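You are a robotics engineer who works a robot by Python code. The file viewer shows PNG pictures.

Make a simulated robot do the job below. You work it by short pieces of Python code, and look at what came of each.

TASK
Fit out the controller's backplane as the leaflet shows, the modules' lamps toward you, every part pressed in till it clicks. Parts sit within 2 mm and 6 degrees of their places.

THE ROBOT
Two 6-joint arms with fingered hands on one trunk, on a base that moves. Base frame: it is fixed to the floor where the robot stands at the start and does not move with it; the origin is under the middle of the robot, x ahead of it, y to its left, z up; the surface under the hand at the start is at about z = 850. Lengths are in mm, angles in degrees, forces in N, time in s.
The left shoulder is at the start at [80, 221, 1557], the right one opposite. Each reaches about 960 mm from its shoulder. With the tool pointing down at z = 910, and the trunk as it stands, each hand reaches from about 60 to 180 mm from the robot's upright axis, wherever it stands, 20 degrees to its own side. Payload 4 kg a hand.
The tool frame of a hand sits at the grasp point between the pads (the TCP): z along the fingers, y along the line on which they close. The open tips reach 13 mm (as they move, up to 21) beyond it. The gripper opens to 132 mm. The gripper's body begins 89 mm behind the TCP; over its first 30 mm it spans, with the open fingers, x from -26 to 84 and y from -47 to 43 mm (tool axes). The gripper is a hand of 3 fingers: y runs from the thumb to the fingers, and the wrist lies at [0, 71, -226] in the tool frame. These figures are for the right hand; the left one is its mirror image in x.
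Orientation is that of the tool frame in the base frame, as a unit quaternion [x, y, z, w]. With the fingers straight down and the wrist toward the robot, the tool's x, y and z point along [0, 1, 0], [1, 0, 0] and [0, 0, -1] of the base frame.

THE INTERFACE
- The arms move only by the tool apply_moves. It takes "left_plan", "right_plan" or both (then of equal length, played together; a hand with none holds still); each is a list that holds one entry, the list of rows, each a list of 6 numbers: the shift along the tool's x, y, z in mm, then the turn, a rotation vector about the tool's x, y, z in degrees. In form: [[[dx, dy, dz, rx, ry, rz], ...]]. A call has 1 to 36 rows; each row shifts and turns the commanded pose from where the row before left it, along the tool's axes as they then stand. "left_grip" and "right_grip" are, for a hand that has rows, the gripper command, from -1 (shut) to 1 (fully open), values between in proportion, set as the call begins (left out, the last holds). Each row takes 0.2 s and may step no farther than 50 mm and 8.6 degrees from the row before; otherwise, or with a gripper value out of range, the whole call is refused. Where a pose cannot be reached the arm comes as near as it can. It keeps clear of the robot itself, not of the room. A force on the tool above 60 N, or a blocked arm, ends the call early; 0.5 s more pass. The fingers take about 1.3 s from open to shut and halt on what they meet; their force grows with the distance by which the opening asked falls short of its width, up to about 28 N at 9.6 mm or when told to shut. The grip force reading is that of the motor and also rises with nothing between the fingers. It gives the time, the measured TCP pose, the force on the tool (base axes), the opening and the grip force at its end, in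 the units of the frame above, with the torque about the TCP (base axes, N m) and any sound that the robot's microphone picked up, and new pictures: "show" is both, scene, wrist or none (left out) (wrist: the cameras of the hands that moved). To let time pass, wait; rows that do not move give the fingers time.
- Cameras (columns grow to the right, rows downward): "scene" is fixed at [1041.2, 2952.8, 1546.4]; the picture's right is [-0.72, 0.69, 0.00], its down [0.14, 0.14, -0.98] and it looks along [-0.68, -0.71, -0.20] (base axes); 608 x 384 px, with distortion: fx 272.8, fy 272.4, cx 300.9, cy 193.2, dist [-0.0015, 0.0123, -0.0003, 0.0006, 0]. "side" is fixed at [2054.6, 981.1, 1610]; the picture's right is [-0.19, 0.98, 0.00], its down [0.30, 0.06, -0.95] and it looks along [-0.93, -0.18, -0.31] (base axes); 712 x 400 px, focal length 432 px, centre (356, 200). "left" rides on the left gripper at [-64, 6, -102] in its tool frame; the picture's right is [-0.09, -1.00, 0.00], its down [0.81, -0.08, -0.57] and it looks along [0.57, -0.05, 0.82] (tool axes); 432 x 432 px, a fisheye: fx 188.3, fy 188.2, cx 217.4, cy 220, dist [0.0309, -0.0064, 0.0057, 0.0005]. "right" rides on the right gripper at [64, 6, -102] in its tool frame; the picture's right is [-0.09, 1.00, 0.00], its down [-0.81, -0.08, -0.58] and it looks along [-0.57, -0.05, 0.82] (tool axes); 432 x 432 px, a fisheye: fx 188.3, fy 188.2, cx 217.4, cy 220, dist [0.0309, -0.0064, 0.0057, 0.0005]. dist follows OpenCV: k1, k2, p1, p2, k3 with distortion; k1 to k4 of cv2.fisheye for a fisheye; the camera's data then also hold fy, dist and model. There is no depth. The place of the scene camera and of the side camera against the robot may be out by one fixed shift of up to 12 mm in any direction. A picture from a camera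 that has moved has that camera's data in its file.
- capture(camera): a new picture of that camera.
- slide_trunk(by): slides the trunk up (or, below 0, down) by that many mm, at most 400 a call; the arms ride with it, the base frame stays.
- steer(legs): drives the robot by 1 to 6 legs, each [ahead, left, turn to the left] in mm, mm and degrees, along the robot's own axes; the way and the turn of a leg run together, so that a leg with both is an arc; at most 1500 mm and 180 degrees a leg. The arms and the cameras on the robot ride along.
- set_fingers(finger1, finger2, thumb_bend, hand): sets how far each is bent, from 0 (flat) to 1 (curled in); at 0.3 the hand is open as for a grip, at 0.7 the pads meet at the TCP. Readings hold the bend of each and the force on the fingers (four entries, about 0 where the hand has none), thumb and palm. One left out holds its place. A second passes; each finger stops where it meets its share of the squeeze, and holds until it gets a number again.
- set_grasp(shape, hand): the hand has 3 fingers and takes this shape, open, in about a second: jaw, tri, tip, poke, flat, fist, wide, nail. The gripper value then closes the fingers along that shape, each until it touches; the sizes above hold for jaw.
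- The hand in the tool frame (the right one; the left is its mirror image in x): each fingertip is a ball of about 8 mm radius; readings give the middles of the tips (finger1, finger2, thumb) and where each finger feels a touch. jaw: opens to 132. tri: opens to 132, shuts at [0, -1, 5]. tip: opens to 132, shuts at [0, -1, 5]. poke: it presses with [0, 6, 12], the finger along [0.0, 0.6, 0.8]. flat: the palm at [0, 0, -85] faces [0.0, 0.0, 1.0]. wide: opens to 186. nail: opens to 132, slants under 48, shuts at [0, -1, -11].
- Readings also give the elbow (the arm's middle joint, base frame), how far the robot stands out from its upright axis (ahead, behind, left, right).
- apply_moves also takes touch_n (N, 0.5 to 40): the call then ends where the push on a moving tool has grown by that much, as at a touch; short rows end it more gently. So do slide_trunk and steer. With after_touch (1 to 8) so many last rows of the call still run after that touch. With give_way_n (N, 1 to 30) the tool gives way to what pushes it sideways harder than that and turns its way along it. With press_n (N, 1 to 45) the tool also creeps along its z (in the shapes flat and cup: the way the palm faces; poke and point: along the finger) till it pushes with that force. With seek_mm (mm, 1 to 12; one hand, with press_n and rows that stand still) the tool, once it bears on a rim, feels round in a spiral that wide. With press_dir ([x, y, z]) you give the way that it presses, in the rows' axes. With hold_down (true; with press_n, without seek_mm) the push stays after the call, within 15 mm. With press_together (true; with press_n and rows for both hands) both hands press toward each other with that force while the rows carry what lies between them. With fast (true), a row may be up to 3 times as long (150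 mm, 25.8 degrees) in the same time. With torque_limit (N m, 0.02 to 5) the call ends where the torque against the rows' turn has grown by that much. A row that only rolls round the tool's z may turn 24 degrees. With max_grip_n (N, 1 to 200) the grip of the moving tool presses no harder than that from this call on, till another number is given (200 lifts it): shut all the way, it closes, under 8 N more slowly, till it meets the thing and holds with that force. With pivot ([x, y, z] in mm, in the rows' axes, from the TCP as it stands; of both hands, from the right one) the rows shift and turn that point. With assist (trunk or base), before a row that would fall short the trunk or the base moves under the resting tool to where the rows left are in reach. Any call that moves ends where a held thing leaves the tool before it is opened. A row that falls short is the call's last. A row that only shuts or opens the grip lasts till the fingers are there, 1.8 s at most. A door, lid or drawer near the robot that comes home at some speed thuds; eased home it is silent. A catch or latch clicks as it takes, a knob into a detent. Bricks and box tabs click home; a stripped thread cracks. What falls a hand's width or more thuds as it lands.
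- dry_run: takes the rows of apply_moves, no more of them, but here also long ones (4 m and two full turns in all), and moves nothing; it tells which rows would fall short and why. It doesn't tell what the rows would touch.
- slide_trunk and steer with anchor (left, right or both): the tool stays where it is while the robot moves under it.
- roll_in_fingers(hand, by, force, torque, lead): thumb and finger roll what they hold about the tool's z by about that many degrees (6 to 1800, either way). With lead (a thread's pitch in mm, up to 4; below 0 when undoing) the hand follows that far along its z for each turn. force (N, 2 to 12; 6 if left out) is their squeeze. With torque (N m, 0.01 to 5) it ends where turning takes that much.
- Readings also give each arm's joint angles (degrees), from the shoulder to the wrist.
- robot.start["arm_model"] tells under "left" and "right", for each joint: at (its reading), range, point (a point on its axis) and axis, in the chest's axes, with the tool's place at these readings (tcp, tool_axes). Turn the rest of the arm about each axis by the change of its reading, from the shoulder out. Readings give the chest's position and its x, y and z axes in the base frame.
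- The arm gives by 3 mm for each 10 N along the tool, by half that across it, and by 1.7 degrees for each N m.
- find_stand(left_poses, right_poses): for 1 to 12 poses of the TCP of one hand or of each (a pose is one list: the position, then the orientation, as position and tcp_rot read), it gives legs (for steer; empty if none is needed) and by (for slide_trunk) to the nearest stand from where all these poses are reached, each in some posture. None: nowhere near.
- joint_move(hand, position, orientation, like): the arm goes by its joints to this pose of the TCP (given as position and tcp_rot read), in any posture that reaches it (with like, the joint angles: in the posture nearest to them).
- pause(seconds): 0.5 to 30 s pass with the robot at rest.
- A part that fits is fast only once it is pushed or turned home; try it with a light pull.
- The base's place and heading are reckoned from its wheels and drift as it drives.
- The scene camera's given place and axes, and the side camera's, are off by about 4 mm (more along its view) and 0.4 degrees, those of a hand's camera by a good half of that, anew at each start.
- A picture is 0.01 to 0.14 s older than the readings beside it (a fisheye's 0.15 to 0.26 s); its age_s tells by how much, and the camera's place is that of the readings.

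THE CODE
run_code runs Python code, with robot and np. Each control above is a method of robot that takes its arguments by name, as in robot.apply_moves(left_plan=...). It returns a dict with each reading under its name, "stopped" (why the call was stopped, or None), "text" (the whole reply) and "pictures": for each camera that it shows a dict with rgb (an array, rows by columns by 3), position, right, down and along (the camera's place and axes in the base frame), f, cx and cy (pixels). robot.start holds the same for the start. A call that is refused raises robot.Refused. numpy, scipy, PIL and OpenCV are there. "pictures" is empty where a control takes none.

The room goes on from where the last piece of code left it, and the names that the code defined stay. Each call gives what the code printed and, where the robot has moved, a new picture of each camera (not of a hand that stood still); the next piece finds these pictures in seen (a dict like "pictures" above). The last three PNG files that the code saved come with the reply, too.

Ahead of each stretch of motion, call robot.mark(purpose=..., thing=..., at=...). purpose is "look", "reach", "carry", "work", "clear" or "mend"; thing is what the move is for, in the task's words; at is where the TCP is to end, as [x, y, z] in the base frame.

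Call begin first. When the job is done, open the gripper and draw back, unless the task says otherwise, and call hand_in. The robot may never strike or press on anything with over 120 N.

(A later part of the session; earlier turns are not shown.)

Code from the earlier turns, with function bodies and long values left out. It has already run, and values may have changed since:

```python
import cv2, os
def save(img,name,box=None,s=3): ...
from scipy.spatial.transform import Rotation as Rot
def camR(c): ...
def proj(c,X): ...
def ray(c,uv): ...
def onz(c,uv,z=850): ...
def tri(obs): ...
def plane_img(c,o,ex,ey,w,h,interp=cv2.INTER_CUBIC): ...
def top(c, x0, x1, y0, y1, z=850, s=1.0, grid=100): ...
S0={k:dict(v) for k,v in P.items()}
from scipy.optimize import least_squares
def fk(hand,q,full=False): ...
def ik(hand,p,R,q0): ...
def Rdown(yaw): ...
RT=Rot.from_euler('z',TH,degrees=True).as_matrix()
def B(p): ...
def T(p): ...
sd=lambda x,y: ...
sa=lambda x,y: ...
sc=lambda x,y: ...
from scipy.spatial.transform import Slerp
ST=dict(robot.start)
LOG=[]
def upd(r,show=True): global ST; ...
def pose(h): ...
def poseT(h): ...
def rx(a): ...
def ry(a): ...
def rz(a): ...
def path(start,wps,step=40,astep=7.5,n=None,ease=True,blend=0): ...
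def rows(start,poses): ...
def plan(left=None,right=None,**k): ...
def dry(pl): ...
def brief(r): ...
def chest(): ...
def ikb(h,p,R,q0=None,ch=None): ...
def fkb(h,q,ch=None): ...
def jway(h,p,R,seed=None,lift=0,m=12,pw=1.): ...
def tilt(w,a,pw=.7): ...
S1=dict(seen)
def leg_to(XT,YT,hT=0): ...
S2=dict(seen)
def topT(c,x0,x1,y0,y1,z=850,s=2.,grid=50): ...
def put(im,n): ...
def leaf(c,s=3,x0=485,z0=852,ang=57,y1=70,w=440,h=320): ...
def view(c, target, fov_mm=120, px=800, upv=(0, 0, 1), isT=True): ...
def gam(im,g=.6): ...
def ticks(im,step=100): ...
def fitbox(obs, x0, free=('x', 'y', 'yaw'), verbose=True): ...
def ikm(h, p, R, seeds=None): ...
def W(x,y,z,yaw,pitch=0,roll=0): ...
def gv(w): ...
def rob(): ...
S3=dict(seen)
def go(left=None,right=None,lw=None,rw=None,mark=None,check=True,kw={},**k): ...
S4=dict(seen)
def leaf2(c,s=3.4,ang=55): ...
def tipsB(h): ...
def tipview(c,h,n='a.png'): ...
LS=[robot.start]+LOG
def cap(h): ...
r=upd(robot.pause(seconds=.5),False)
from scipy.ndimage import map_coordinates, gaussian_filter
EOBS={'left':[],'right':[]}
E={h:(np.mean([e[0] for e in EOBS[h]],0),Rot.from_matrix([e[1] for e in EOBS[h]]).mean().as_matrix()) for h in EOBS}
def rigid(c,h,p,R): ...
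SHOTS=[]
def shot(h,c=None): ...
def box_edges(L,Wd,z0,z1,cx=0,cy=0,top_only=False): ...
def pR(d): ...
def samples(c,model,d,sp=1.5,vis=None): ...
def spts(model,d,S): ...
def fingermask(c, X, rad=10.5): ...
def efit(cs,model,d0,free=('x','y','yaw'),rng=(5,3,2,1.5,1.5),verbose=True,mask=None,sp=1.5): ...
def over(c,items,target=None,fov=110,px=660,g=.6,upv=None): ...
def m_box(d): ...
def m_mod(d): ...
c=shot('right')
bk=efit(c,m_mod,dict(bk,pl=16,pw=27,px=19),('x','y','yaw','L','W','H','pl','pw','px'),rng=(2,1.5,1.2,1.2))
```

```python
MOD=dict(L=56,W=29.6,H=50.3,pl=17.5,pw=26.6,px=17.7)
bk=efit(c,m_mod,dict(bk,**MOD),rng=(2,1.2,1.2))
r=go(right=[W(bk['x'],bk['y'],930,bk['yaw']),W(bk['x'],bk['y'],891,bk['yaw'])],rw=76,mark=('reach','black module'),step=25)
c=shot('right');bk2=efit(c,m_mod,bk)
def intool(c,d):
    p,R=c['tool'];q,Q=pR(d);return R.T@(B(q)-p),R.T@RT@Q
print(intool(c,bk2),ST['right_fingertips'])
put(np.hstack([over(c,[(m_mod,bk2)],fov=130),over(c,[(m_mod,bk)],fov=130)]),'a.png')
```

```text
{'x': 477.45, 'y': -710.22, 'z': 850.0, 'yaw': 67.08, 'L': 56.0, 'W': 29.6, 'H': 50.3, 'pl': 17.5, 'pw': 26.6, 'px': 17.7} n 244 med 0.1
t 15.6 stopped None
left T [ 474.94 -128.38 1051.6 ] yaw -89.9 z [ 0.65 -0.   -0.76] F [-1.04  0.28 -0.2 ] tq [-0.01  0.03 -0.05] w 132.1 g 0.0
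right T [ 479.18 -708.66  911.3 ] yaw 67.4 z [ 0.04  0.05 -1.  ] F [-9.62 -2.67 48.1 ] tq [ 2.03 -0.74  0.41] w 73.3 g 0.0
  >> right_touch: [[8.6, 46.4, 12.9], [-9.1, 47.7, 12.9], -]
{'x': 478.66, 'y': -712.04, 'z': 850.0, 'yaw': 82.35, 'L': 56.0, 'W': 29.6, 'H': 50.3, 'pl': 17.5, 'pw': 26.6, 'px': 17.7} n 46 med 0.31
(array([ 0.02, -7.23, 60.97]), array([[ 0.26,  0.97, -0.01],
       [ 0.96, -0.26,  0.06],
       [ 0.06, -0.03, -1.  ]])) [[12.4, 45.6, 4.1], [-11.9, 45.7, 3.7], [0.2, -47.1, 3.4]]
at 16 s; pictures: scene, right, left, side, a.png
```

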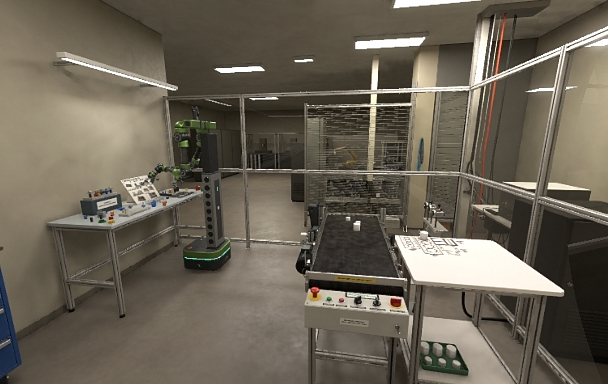

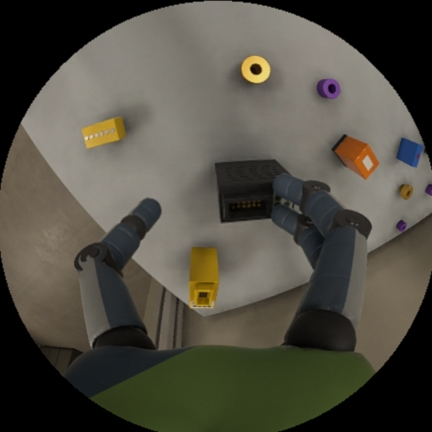

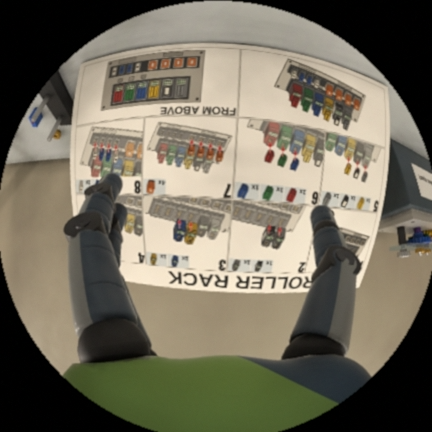

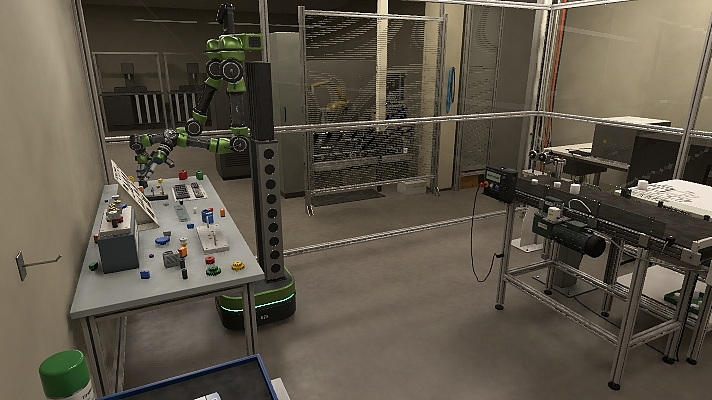

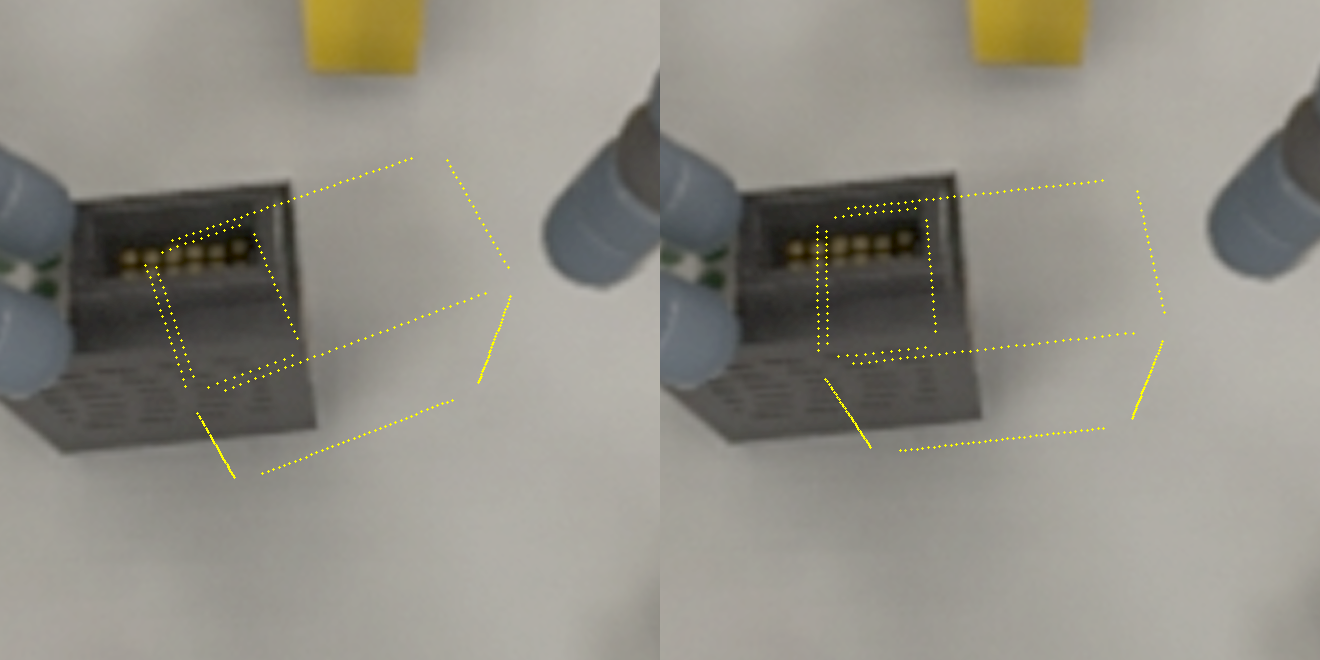

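```python
print(LOG[-1]['text'])
c0=SHOTS[0];c1=SHOTS[-1]
put(np.hstack([topT(c0,340,680,-850,-500,s=2),topT(c1,340,680,-850,-500,s=2)]),'a.png')
print(T(c1['position']),T(c1['raw']['position']),T(seen['right']['position']))
```

```text
clock: 15.6
left_position: [181.7, -457.2, 1051.6]
left_tcp_rot: [0.84, -0.42, 0.307, 0.154]
left_force: [-0.4, 1.0, -0.2]
left_wrist_torque: [0.02, 0.03, -0.05]
left_grip_width: 132.1
left_gripper_force: 0.0
left_shape: tri
left_bend: [0.3, 0.3, 0.3]
left_finger forces: [0.0, 0.0, 0.0, 0.1, 0.0, 0.0]
left_fingertips: [[-11.9, 73.8, 5.3], [11.8, 74.3, 6.2], [-0.5, -75.5, 3.6]]
left_joint angles: [-11.1, -7.8, 0.0, 111.1, -48.0, -77.5, -64.5]
left_elbow: [-108.4, -80.0, 1183.3]
right_position: [-280.4, -808.2, 911.3]
right_tcp_rot: [0.614, 0.789, 0.021, 0.025]
right_force: [-7.9, 6.1, 48.1]
right_wrist_torque: [0.63, -2.07, 0.41]
right_grip_width: 73.3
right_gripper_force: 0.0
right_shape: jaw
right_bend: [0.48, 0.47, 0.47]
right_finger forces: [23.9, 23.8, 0.1, 0.0, 0.1, 0.1]
right_fingertips: [[12.4, 45.6, 4.1], [-11.9, 45.7, 3.7], [0.2, -47.1, 3.4]]
right_touch: [[8.6, 46.4, 12.9], [-9.1, 47.7, 12.9], -]
right_joint angles: [9.3, 19.2, 0.0, 64.1, -35.3, -92.1, -74.9]
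right_elbow: [-382.9, -500.9, 1219.0]
right joints allow a turn about the tool's z of: [250.0, -90.0]
trunk travel left (down, up): [-810.0, 30.0]
robot x, y, heading: [-329.0, -164.8, -53.0]
stands out: [613.0, 290.0, 317.0, 428.0]
chest position: [-329.4, -155.7, 1557.5]
chest axes: [[0.6024, -0.7982, 0.0035], [0.7982, 0.6024, -0.0018], [-0.0007, 0.0038, 1.0]]
[ 419.15 -684.77 1013.04] [ 420.16 -684.73 1012.4 ] [ 420.16 -684.73 1012.4 ]
at 16 s; pictures: a.png
```

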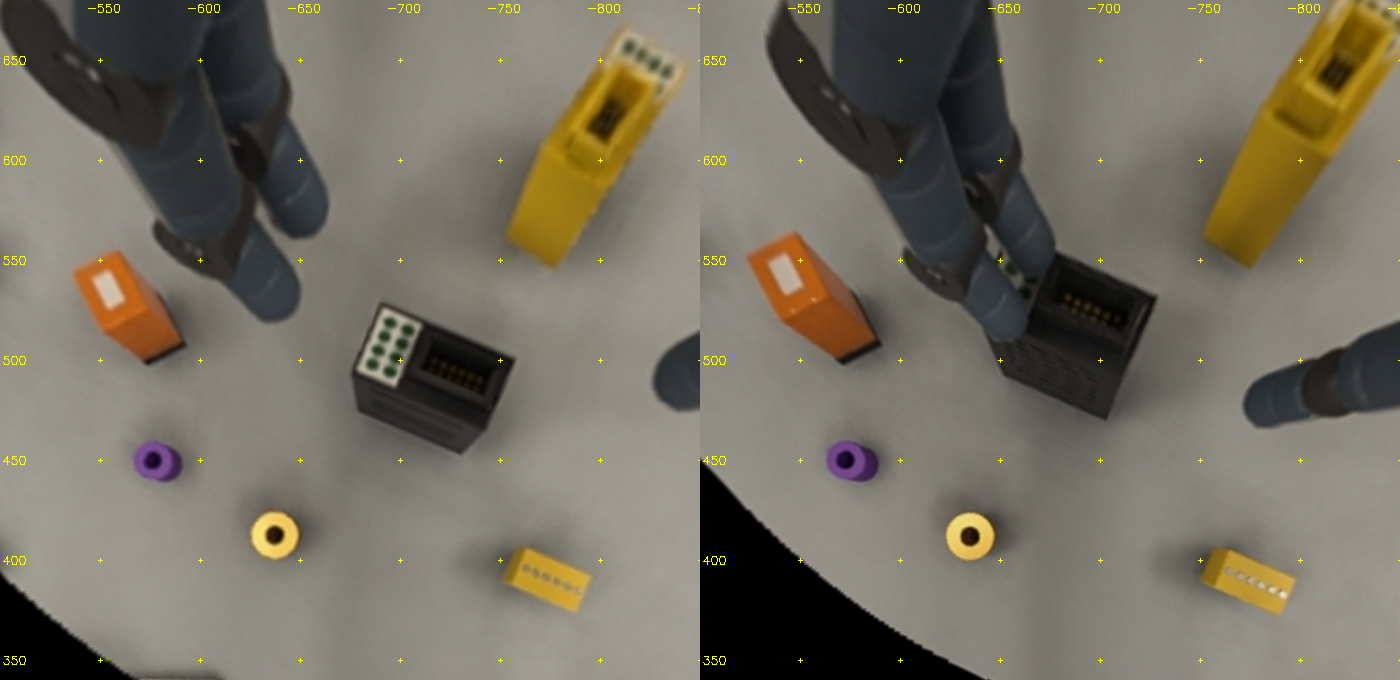

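```python
bk3=efit(c1,m_box,dict(bk,x=bk['x']+12.5,y=bk['y']+28))
st=W(bk['x'],bk['y'],891,bk['yaw'])
wp=[W(bk['x'],bk['y'],940,bk['yaw']),W(bk3['x'],bk3['y'],945,bk3['yaw'])]
rw_=rows(st,path(st,wp,step=20,blend=.5))
robot.mark(purpose='mend',thing='black module',at=wp[-1][0].tolist())
r=upd(robot.apply_moves(right_plan=[rw_],right_grip=gv(80)),False);brief(r)
c=shot('right');bk=efit(c,m_mod,dict(bk3))
put(over(c,[(m_mod,bk)],fov=130),'a.png')
```

```text
{'x': 494.58, 'y': -683.46, 'z': 850.0, 'yaw': 66.35, 'L': 56.0, 'W': 29.6, 'H': 50.3, 'pl': 17.5, 'pw': 26.6, 'px': 17.7} n 157 med 0.18
t 17.5 stopped None
left T [ 480.08 -130.35 1049.6 ] yaw -90.1 z [ 0.64  0.   -0.77] F [-0.04  0.28 -1.  ] tq [-0.01 -0.   -0.01] w 132.1 g 0.1
right T [ 494.75 -682.84  945.5 ] yaw 66.0 z [-0. -0. -1.] F [-0.58 -0.44  0.4 ] tq [-0.    0.01 -0.03] w 80.4 g 0.1
{'x': 493.69, 'y': -682.89, 'z': 850.0, 'yaw': 64.61, 'L': 56.0, 'W': 29.6, 'H': 50.3, 'pl': 17.5, 'pw': 26.6, 'px': 17.7} n 245 med 0.25
at 17 s; pictures: scene, right, left, side, a.png
```

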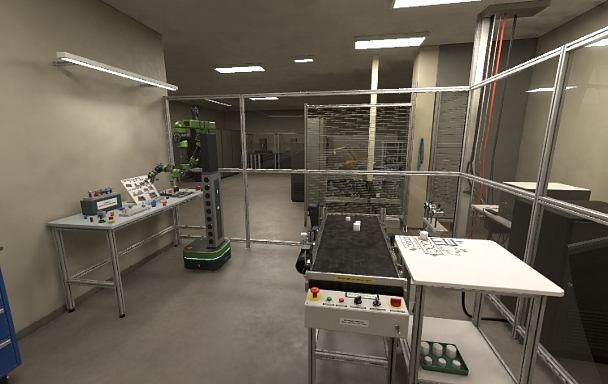

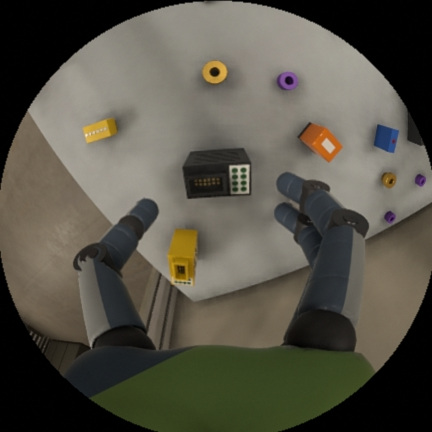

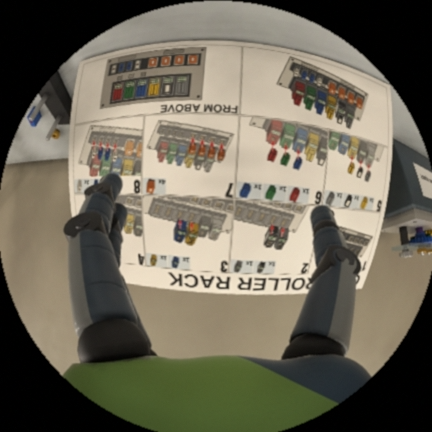

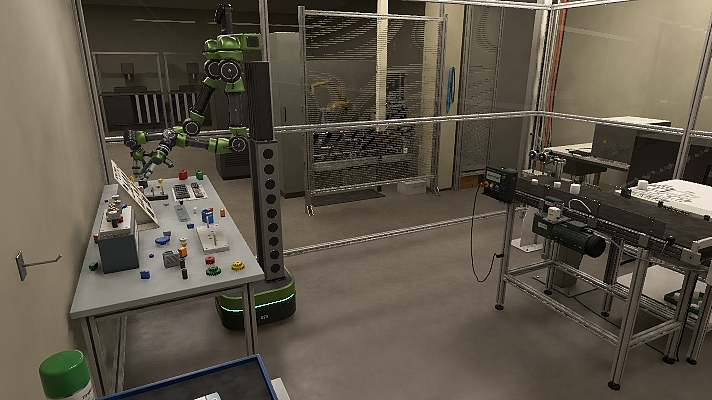

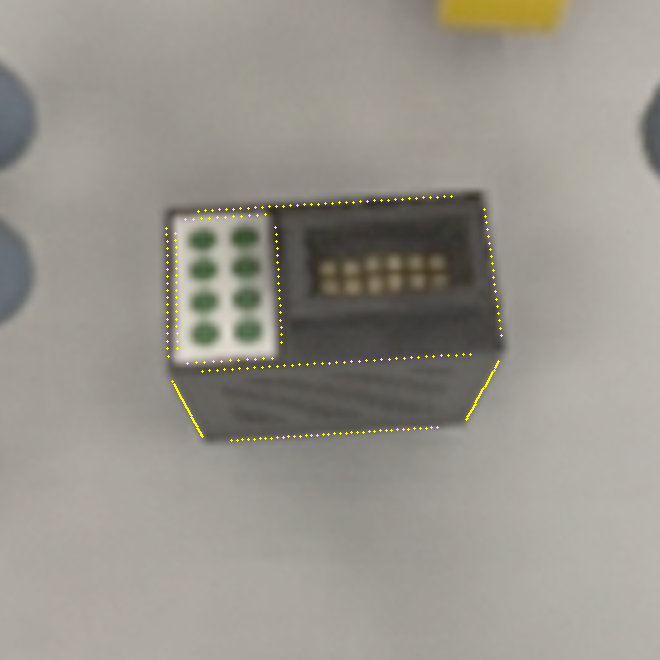

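```python
r=go(right=[W(bk['x'],bk['y'],925,bk['yaw']),W(bk['x'],bk['y'],891,bk['yaw'])],mark=('reach','black module'),step=15,kw=dict(touch_n=6))
c=shot('right');bk2=efit(c,m_mod,bk)
print(intool(c,bk2),ST['right_fingertips'])
put(over(c,[(m_mod,bk2)],fov=130),'a.png')
```

```text
t 20.1 stopped None
left T [ 480.3  -130.39 1049.2 ] yaw -90.1 z [ 0.64  0.   -0.77] F [0.84 0.62 0.1 ] tq [0.   0.   0.02] w 132.1 g 0.0
right T [ 494.91 -682.46  891.8 ] yaw 64.8 z [ 0.  0. -1.] F [ 0.66  0.38 -0.3 ] tq [0.03 0.01 0.01] w 80.4 g 0.0
{'x': 492.97, 'y': -682.13, 'z': 850.0, 'yaw': 64.71, 'L': 56.0, 'W': 29.6, 'H': 50.3, 'pl': 17.5, 'pw': 26.6, 'px': 17.7} n 207 med 0.32
(array([ 2.03, -0.64, 41.79]), array([[-0.,  1., -0.],
       [ 1.,  0.,  0.],
       [ 0., -0., -1.]])) [[12.9, 48.2, 5.0], [-11.7, 47.8, 6.4], [-0.6, -48.6, 3.9]]
at 20 s; pictures: scene, right, side, a.png
```

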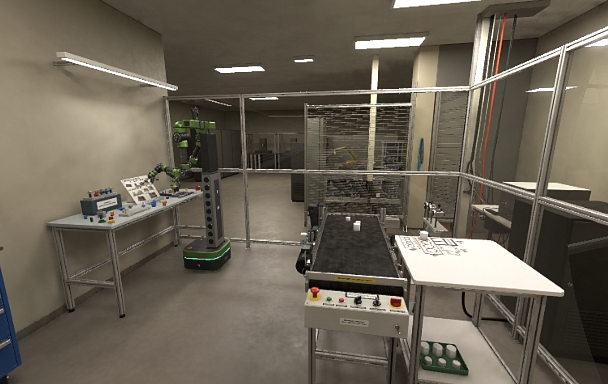

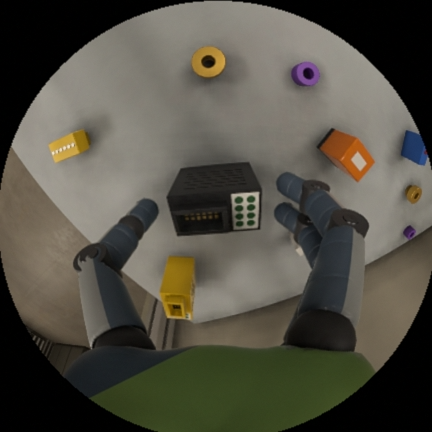

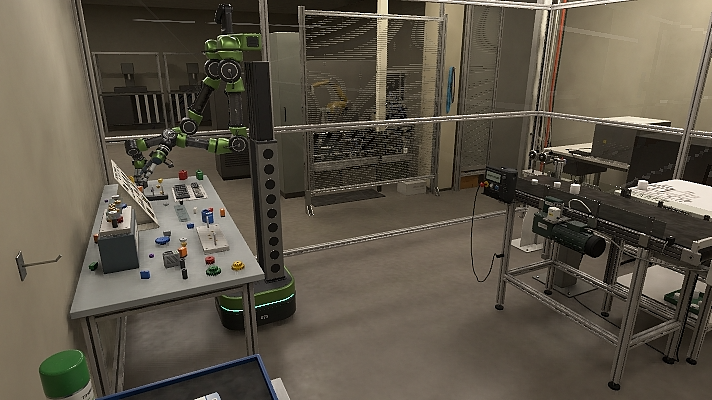

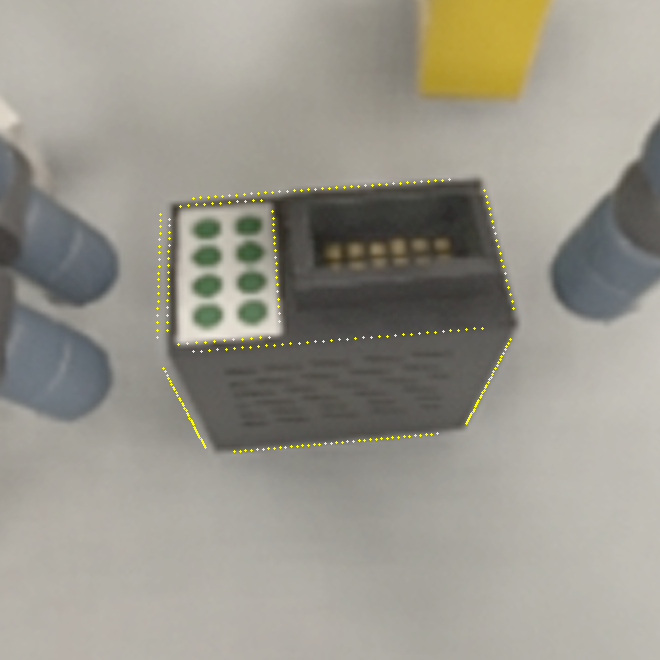

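```python
for cs in ([SHOTS[-2],SHOTS[-1]],):
    d=efit(cs,m_mod,dict(bk2,L=55,z=848),('x','y','z','yaw','L','W','H','pl','pw','px'),rng=(3,2,1.5,1.2,1.2))
    print(intool(c,d))
raws=[dict(s['raw'],tips=s['tips'],tool=s['tool']) for s in SHOTS[-2:]]
d2=efit(raws,m_mod,dict(d),('x','y','z','yaw','L','W','H','pl','pw','px'),rng=(2,1.5,1.2,1.2))
for s in (SHOTS[0],SHOTS[-2],SHOTS[-1]):
    print(T(s['position']),T(s['raw']['position']))
    efit(s,m_mod,dict(bk2 if s is not SHOTS[0] else dict(bk2,x=477.4,y=-710.2,yaw=67),L=55),('x','y','yaw','L','W','H','pl','pw','px'),rng=(3,2,1.5,1.2,1.2))
put(np.hstack([over(c,[(m_mod,d)],fov=100),over(SHOTS[-2],[(m_mod,d)],fov=100)]),'a.png')
```

```text
{'x': 496.08, 'y': -684.97, 'z': 841.55, 'yaw': 65.04, 'L': 57.87, 'W': 31.57, 'H': 52.1, 'pl': 17.21, 'pw': 27.56, 'px': 18.96} n 537 med 0.15
(array([-1.97, -1.91, 50.25]), array([[ 0.,  1., -0.],
       [ 1., -0.,  0.],
       [ 0., -0., -1.]]))
{'x': 493.4, 'y': -682.14, 'z': 852.87, 'yaw': 65.17, 'L': 54.04, 'W': 29.64, 'H': 48.61, 'pl': 16.02, 'pw': 25.74, 'px': 17.54} n 454 med 0.2
[ 412.44 -689.95 1066.84] [ 412.16 -689.24 1066.7 ]
{'x': 477.2, 'y': -710.16, 'z': 850.0, 'yaw': 67.04, 'L': 55.91, 'W': 29.32, 'H': 51.06, 'pl': 16.66, 'pw': 26.55, 'px': 18.08} n 252 med 0.05
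[ 439.39 -651.85 1047.97] [ 439.79 -649.96 1047.9 ]
{'x': 493.9, 'y': -683.06, 'z': 850.0, 'yaw': 64.72, 'L': 56.26, 'W': 30.24, 'H': 50.44, 'pl': 16.78, 'pw': 26.85, 'px': 18.34} n 240 med 0.07
[ 439.67 -650.65  994.09] [ 440.59 -650.06  995.3 ]
{'x': 492.91, 'y': -683.07, 'z': 850.0, 'yaw': 65.1, 'L': 54.73, 'W': 29.65, 'H': 49.3, 'pl': 16.28, 'pw': 25.89, 'px': 17.85} n 256 med 0.1
at 20 s; pictures: a.png
```

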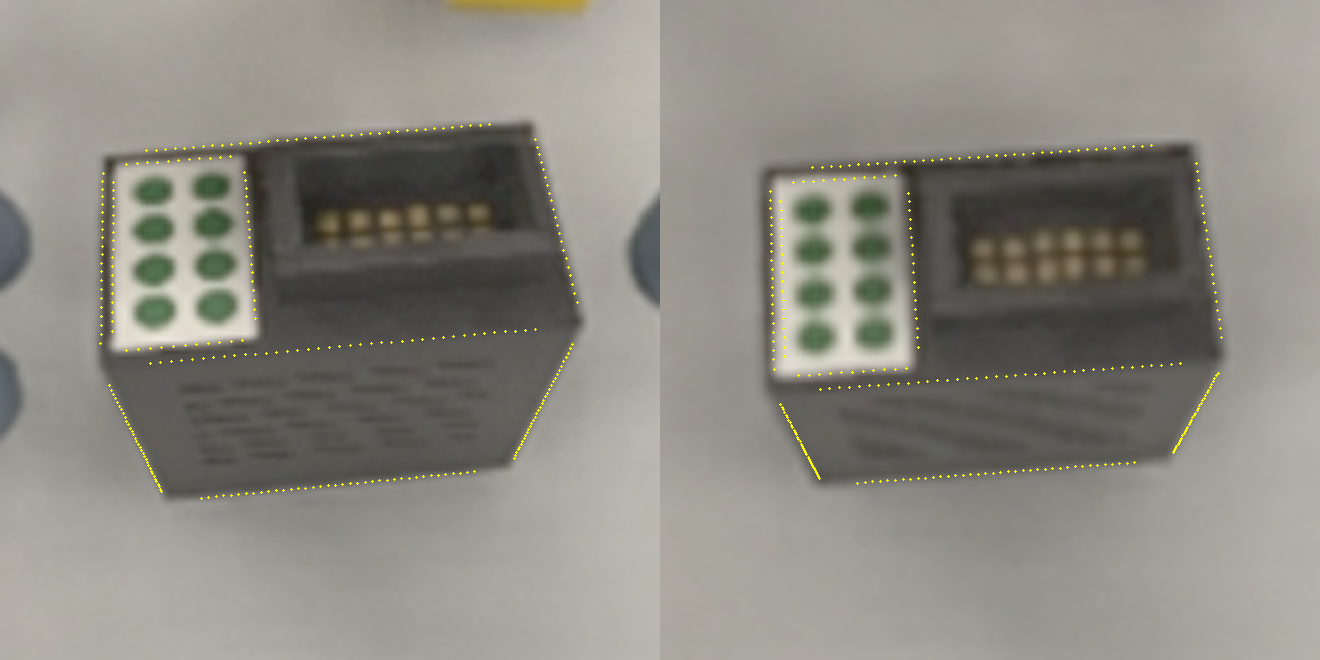

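```python
MOD=dict(L=56,W=30,H=50.3,pl=16.7,pw=26.6,px=18.2)
d=efit(c,m_mod,dict(bk2,**MOD,z=848),('x','y','z','yaw'),rng=(3,2,1.5,1.2));print(intool(c,d)[0])
def grip(h,w,n=1,mark=None,**kw):
    if mark: robot.mark(purpose=mark[0],thing=mark[1],at=[float(v) for v in pose(h)[0]])
    r=upd(robot.apply_moves(**{h+'_plan':[[[0]*6]*n],h+'_grip':(-1 if w is None else gv(w))},**kw),False);brief(r)
    print(r[h+'_fingertips'],r[h+'_finger forces'],r.get(h+'_touch'));return r
r=grip('right',None,mark=('reach','black module'))
c=shot('right');d=efit(c,m_mod,d,('x','y','z','yaw'),rng=(4,3,2,1.5,1.2));print(intool(c,d))
d6=efit(c,m_mod,dict(d,tx=0,ty=0),('x','y','z','yaw','tx','ty'),rng=(1.5,1.2));print(intool(c,d6))
put(over(c,[(m_mod,d)],fov=110),'a.png')
```

```text
{'x': 493.98, 'y': -683.72, 'z': 847.07, 'yaw': 65.04, 'L': 56.0, 'W': 30.0, 'H': 50.3, 'pl': 16.7, 'pw': 26.6, 'px': 18.2} n 262 med 0.13
[ 0.44 -1.66 44.73]
t 22.2 stopped None
left T [ 480.24 -130.47 1049.2 ] yaw -90.1 z [ 0.64  0.   -0.77] F [ 0.48 -0.86  0.  ] tq [ 0.01 -0.04  0.01] w 132.1 g 0.1
right T [ 494.63 -682.5   891.4 ] yaw 64.8 z [ 0.  0. -1.] F [-0.02  0.64  0.2 ] tq [0.01 0.02 0.  ] w 50.9 g 28.0
[[12.2, 34.7, 4.2], [-12.0, 35.2, 5.4], [0.4, -31.8, 3.1]] [13.7, 13.8, 0.0, 0.1, 27.4, 0.0] [[11.1, 28.0, 5.2], [-12.0, 29.8, 5.2], [0.5, -27.0, 3.1]]
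{'x': 494.66, 'y': -682.72, 'z': 851.87, 'yaw': 65.22, 'L': 56.0, 'W': 30.0, 'H': 50.3, 'pl': 16.7, 'pw': 26.6, 'px': 18.2} n 221 med 0.27
(array([-0.  , -0.29, 39.53]), array([[ 0.01,  1.  , -0.  ],
       [ 1.  , -0.01,  0.  ],
       [ 0.  , -0.  , -1.  ]]))
{'x': 494.46, 'y': -683.44, 'z': 851.71, 'yaw': 64.94, 'L': 56.0, 'W': 30.0, 'H': 50.3, 'pl': 16.7, 'pw': 26.6, 'px': 18.2, 'tx': 0.1, 'ty': 1.06} n 221 med 0.13
(array([-0.12, -1.03, 39.68]), array([[ 0.  ,  1.  , -0.  ],
       [ 1.  , -0.  ,  0.02],
       [ 0.02, -0.  , -1.  ]]))
at 22 s; pictures: scene, right, side, a.png
```

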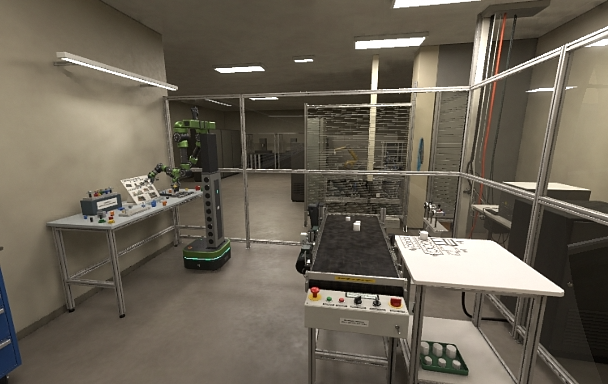

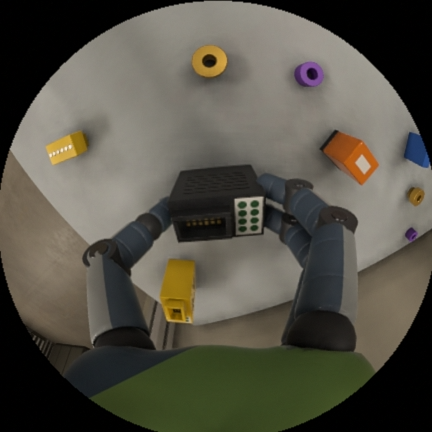

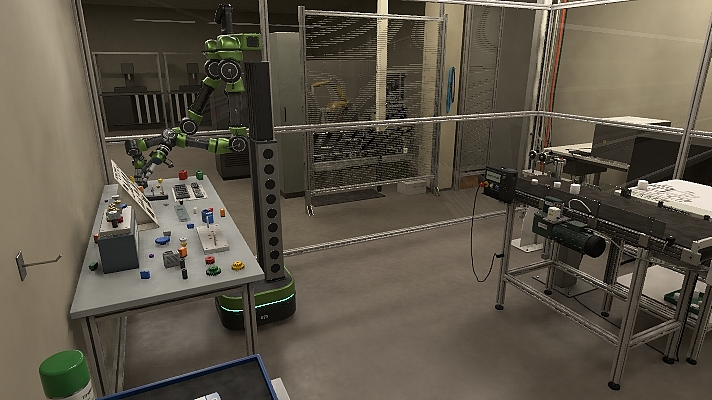

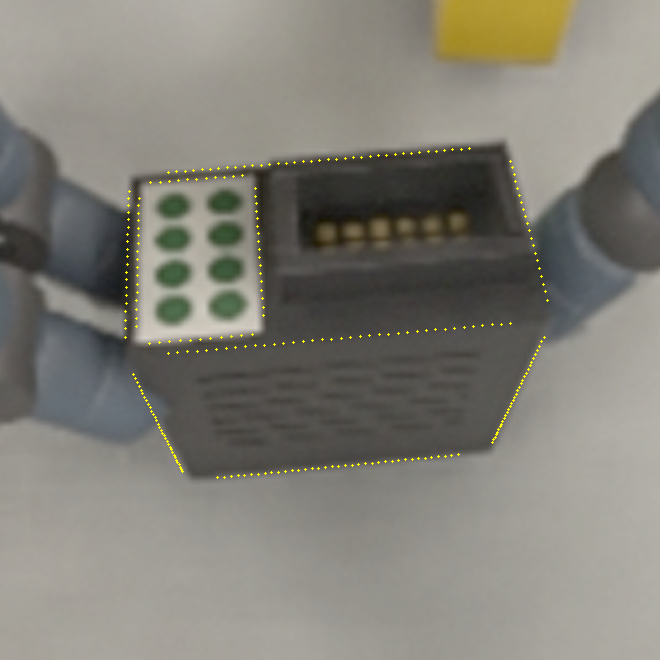

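```python
HELD={'right':intool(c,d6)}
put(np.vstack([topT(S3['right'],230,370,-630,-270,z=868,s=3.6,grid=20),topT(S2['right'],160,370,-630,-270,z=868,s=3.6,grid=20)]),'a.png')
va=view(S3['right'],[300,-360,865],140,700,upv=(1,0,0));vb=view(S2['right'],[300,-360,865],140,700,upv=(1,0,0))
vc=view(S3['left'],[300,-360,865],140,700,upv=(1,0,0));vd=view(S2['left'],[300,-360,865],140,700,upv=(1,0,0))
put(np.vstack([np.hstack([ticks(gam(va['rgb'])),ticks(gam(vb['rgb']))]),np.hstack([ticks(gam(vc['rgb'])),ticks(gam(vd['rgb']))])]),'b.png')
```

```text
at 22 s; pictures: a.png, b.png
```

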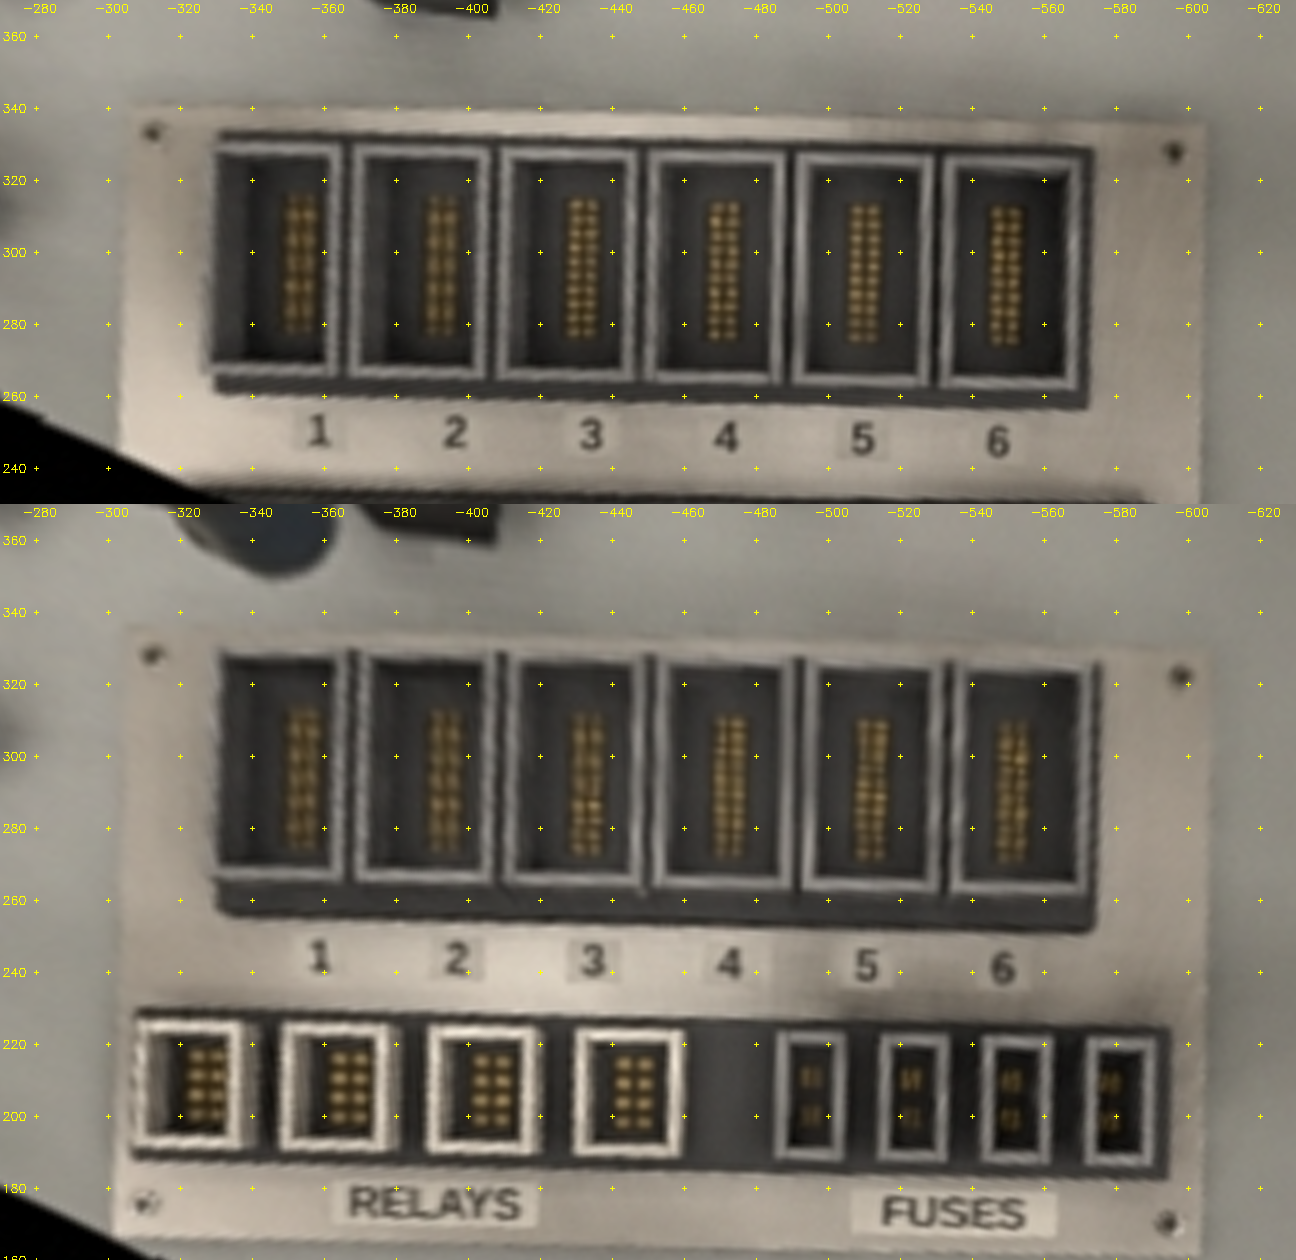

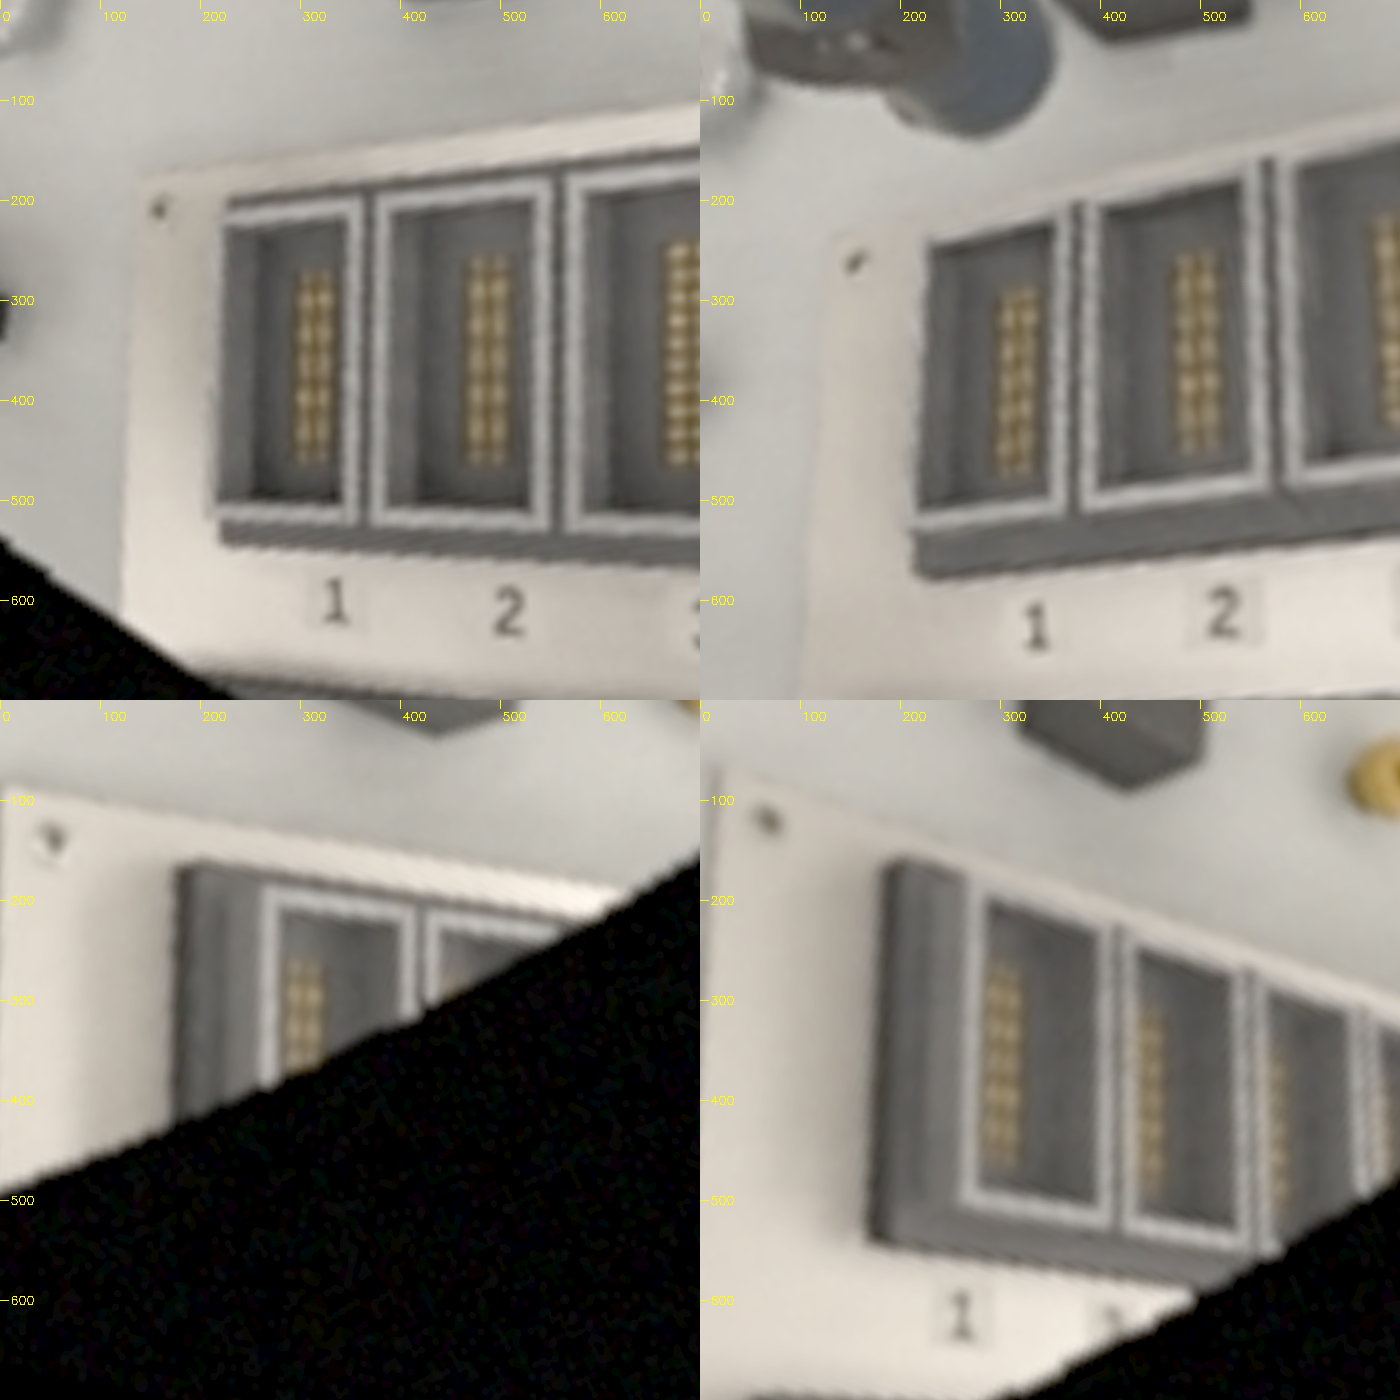

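```python
for n,o in dict(screw3=[(va,(160,210)),(vc,(52,138))],screw2=[(vb,(154,262)),(vd,(68,120))],
   rim3=[(va,(357,203)),(vc,(409,213))],rim2=[(vb,(364,218)),(vd,(411,233))],rim2b=[(vb,(358,505)),(vd,(406,521))],
   pin3=[(va,(316,275)),(vc,(305,268))],pin2=[(vb,(318,293)),(vd,(305,275))],pin2b=[(vb,(314,472)),(vd,(303,460))]).items():
    X,e=tri(o);print(n,T(X),e)
```

```text
screw3 [ 336.93 -299.49  852.75] [0.24, 0.24]
screw2 [ 336.28 -299.87  852.71] [0.01, 0.01]
rim3 [ 327.36 -367.66  874.23] [0.11, 0.11]
rim2 [ 323.9  -368.38  874.  ] [0.43, 0.43]
rim2b [ 265.4  -366.82  873.67] [0.16, 0.16]
pin3 [ 316.08 -350.25  862.85] [0.1, 0.1]
pin2 [ 314.77 -350.66  862.07] [0.34, 0.34]
pin2b [ 276.73 -350.14  862.36] [0.04, 0.04]
at 22 s; pictures: none, as the robot has not moved
```

```python
def rect(L,Wd,z,cx,cy):
    a,b=L/2,Wd/2;o=np.array([cx,cy,z],float);return [(o+[s*a,-b,0],o+[s*a,b,0],[]) for s in (1,-1)]+[(o+[-a,s*b,0],o+[a,s*b,0],[]) for s in (1,-1)]
BP=dict(x=297,y=-451,z=874,yaw=-.9,p=40,iL=57.5,iW=31.5,oL=63.5,oW=37,rx=-87,ry=68,rp=40,rz=0,riL=29,riW=23,roL=35,roW=29,fy=-84,fp=28,fz=0,fiL=29,fiW=12.5,foL=35,foW=18.5,H=0)
USE=dict(m=range(6),r=range(4),f=range(4))
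def slot(d,k,i):
    if k=='m': return np.array([0,(2.5-i)*d['p'],0.])
    if k=='r': return np.array([d['rx'],d['ry']+(1.5-i)*d['rp'],d['rz']])
    if k=='f': return np.array([d['rx'],d['fy']+(1.5-i)*d['fp'],d['fz']])
def m_bp(d):
    Ed=[]
    for k,pre in (('m',''),('r','r'),('f','f')):
        for i in USE[k]:
            o=slot(d,k,i)
            Ed+=rect(d[pre+'iL'],d[pre+'iW'],o[2],o[0],o[1])+rect(d[pre+'oL'],d[pre+'oW'],o[2],o[0],o[1])
    return Ed
def old(S,l,h):
    p=np.array(l[h+'_position']);R=Rot.from_quat(l[h+'_tcp_rot']).as_matrix()
    d=rigid(S[h],h,p,R);d['tips']=np.array(l[h+'_fingertips']);return d
s2r,s3r,s2l,s3l=old(S2,LS[2],'right'),old(S3,LS[4],'right'),old(S2,LS[2],'left'),old(S3,LS[4],'left')
USE=dict(m=range(6),r=[],f=[])
b3=efit(s3r,m_bp,BP,rng=(2,1.2,1),sp=3)
b2=efit(s2r,m_bp,dict(BP,x=294,y=-452.5),rng=(2,1.2,1),sp=3)
USE=dict(m=range(6),r=range(4),f=range(4))
put(np.vstack([over(s3r,[(m_bp,b3)],target=[270,-450,870],fov=330,px=1300,upv=(1,0,0))[300:1000],over(s2r,[(m_bp,b2)],target=[260,-450,870],fov=330,px=1300,upv=(1,0,0))[300:1050]]),'a.png')
```

```text
{'x': 295.95, 'y': -449.67, 'z': 874.0, 'yaw': -1.08, 'p': 40.0, 'iL': 57.5, 'iW': 31.5, 'oL': 63.5, 'oW': 37.0, 'rx': -87.0, 'ry': 68.0, 'rp': 40.0, 'rz': 0.0, 'riL': 29.0, 'riW': 23.0, 'roL': 35.0, 'roW': 29.0, 'fy': -84.0, 'fp': 28.0, 'fz': 0.0, 'fiL': 29.0, 'fiW': 12.5, 'foL': 35.0, 'foW': 18.5, 'H': 0.0} n 709 med 0.28
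{'x': 294.32, 'y': -451.36, 'z': 874.0, 'yaw': -1.18, 'p': 40.0, 'iL': 57.5, 'iW': 31.5, 'oL': 63.5, 'oW': 37.0, 'rx': -87.0, 'ry': 68.0, 'rp': 40.0, 'rz': 0.0, 'riL': 29.0, 'riW': 23.0, 'roL': 35.0, 'roW': 29.0, 'fy': -84.0, 'fp': 28.0, 'fz': 0.0, 'fiL': 29.0, 'fiW': 12.5, 'foL': 35.0, 'foW': 18.5, 'H': 0.0} n 612 med 0.4
at 22 s; pictures: a.png
```

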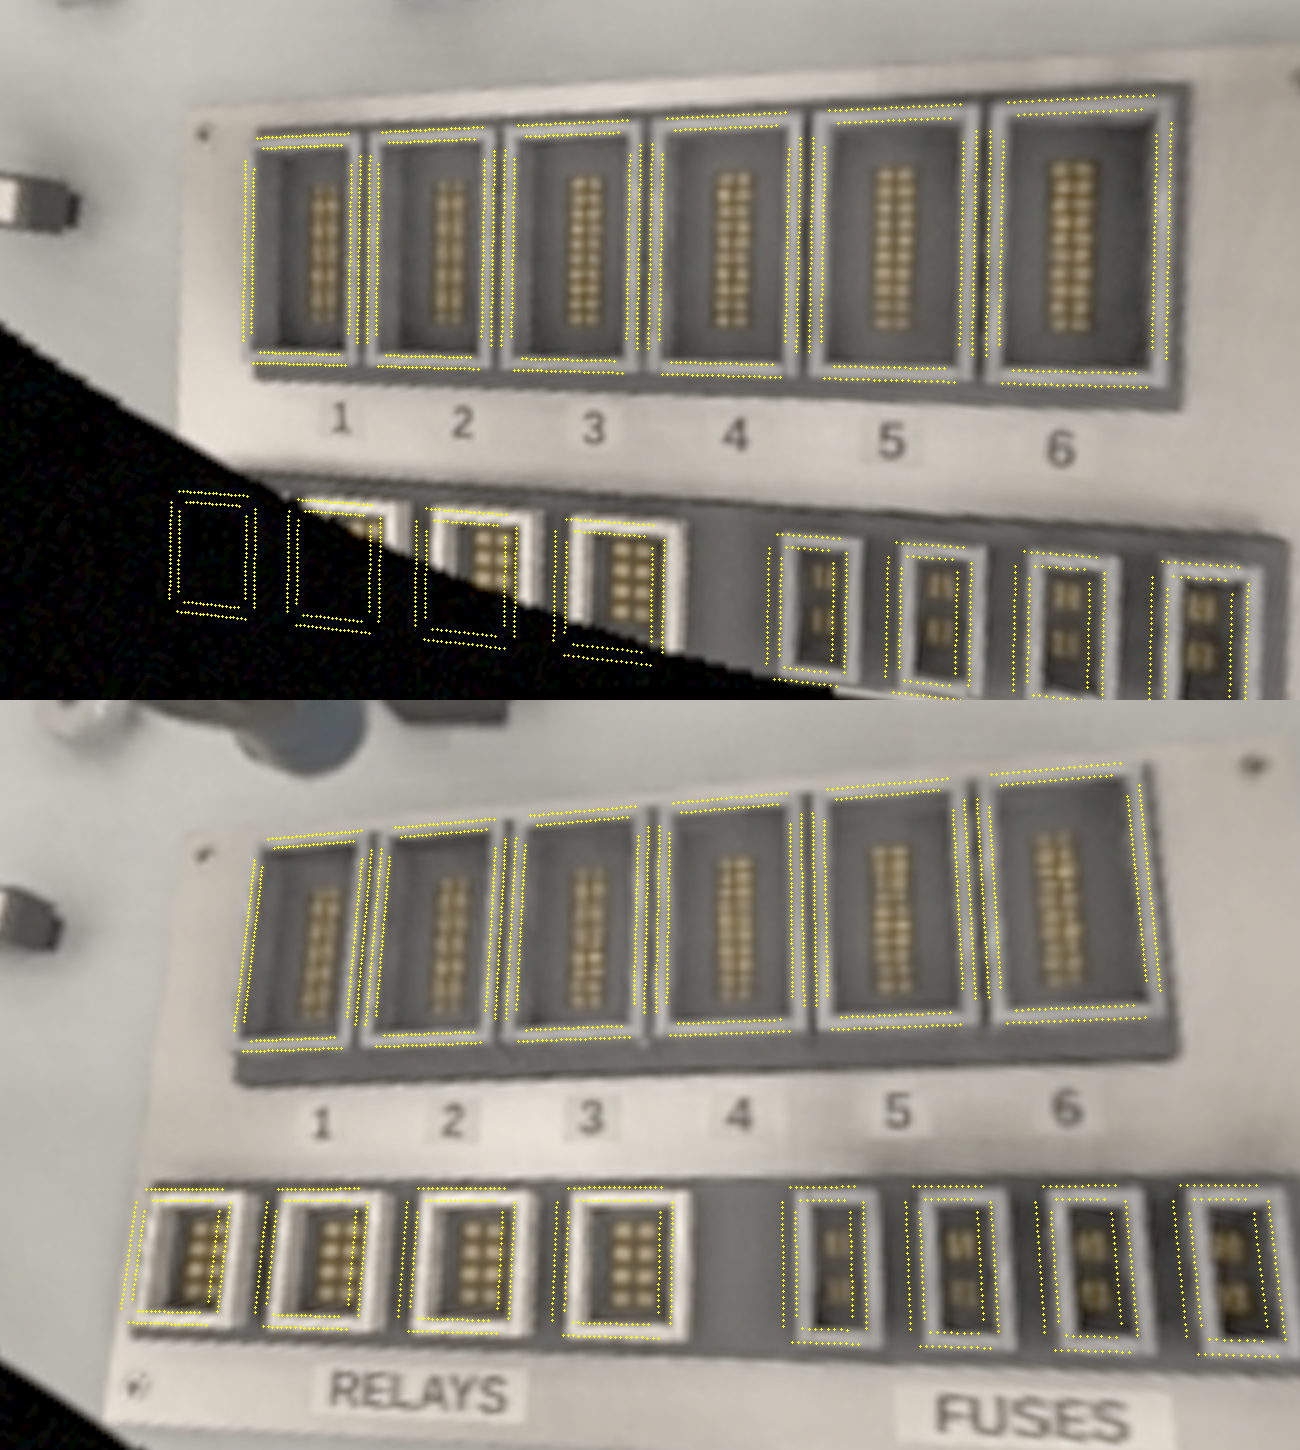

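```python
def toolfor(h,pT,yaw,dz=0):
    ph,Rh=HELD[h];R=RT@rz(yaw)@Rh.T
    return (B(np.asarray(pT,float)+[0,0,dz])-R@ph,R)
def slotT(d,k,i): return np.array([d['x'],d['y'],d['z']])+rz(d['yaw'])@slot(d,k,i)
def up(h,dz):
    p,R=pose(h);return (p+[0,0,dz],R)
def mix(a,b,t,z=None):
    p=a[0]+(b[0]-a[0])*t
    if z is not None: p=np.r_[p[:2],z]
    return (p,Slerp([0,1],Rot.from_matrix([a[1],b[1]]))(t).as_matrix())
bp=b3
tg=toolfor('right',slotT(bp,'m',1),180+bp['yaw'],16)
a=pose('right')
r=go(right=[up('right',35),mix(a,tg,.2,965),mix(a,tg,.85,965),tg],mark=('carry','black module'),blend=1)
c=shot('right')
```

```text
t 27.0 stopped None
left T [ 480.18 -130.05 1049.1 ] yaw -90.0 z [ 0.64  0.   -0.77] F [ 0.46 -0.22  0.1 ] tq [-0.   -0.02  0.02] w 132.1 g 0.1
right T [ 296.42 -389.22  930.9 ] yaw 178.7 z [-0.03  0.01 -1.  ] F [ 0.26  0.18 -1.9 ] tq [ 0.01 -0.01  0.05] w 50.9 g 27.8
  >> right_touch: [[11.4, 28.7, 3.9], [-11.6, 30.8, 4.3], [0.7, -25.7, 2.4]]
at 27 s; pictures: scene, right, side
```

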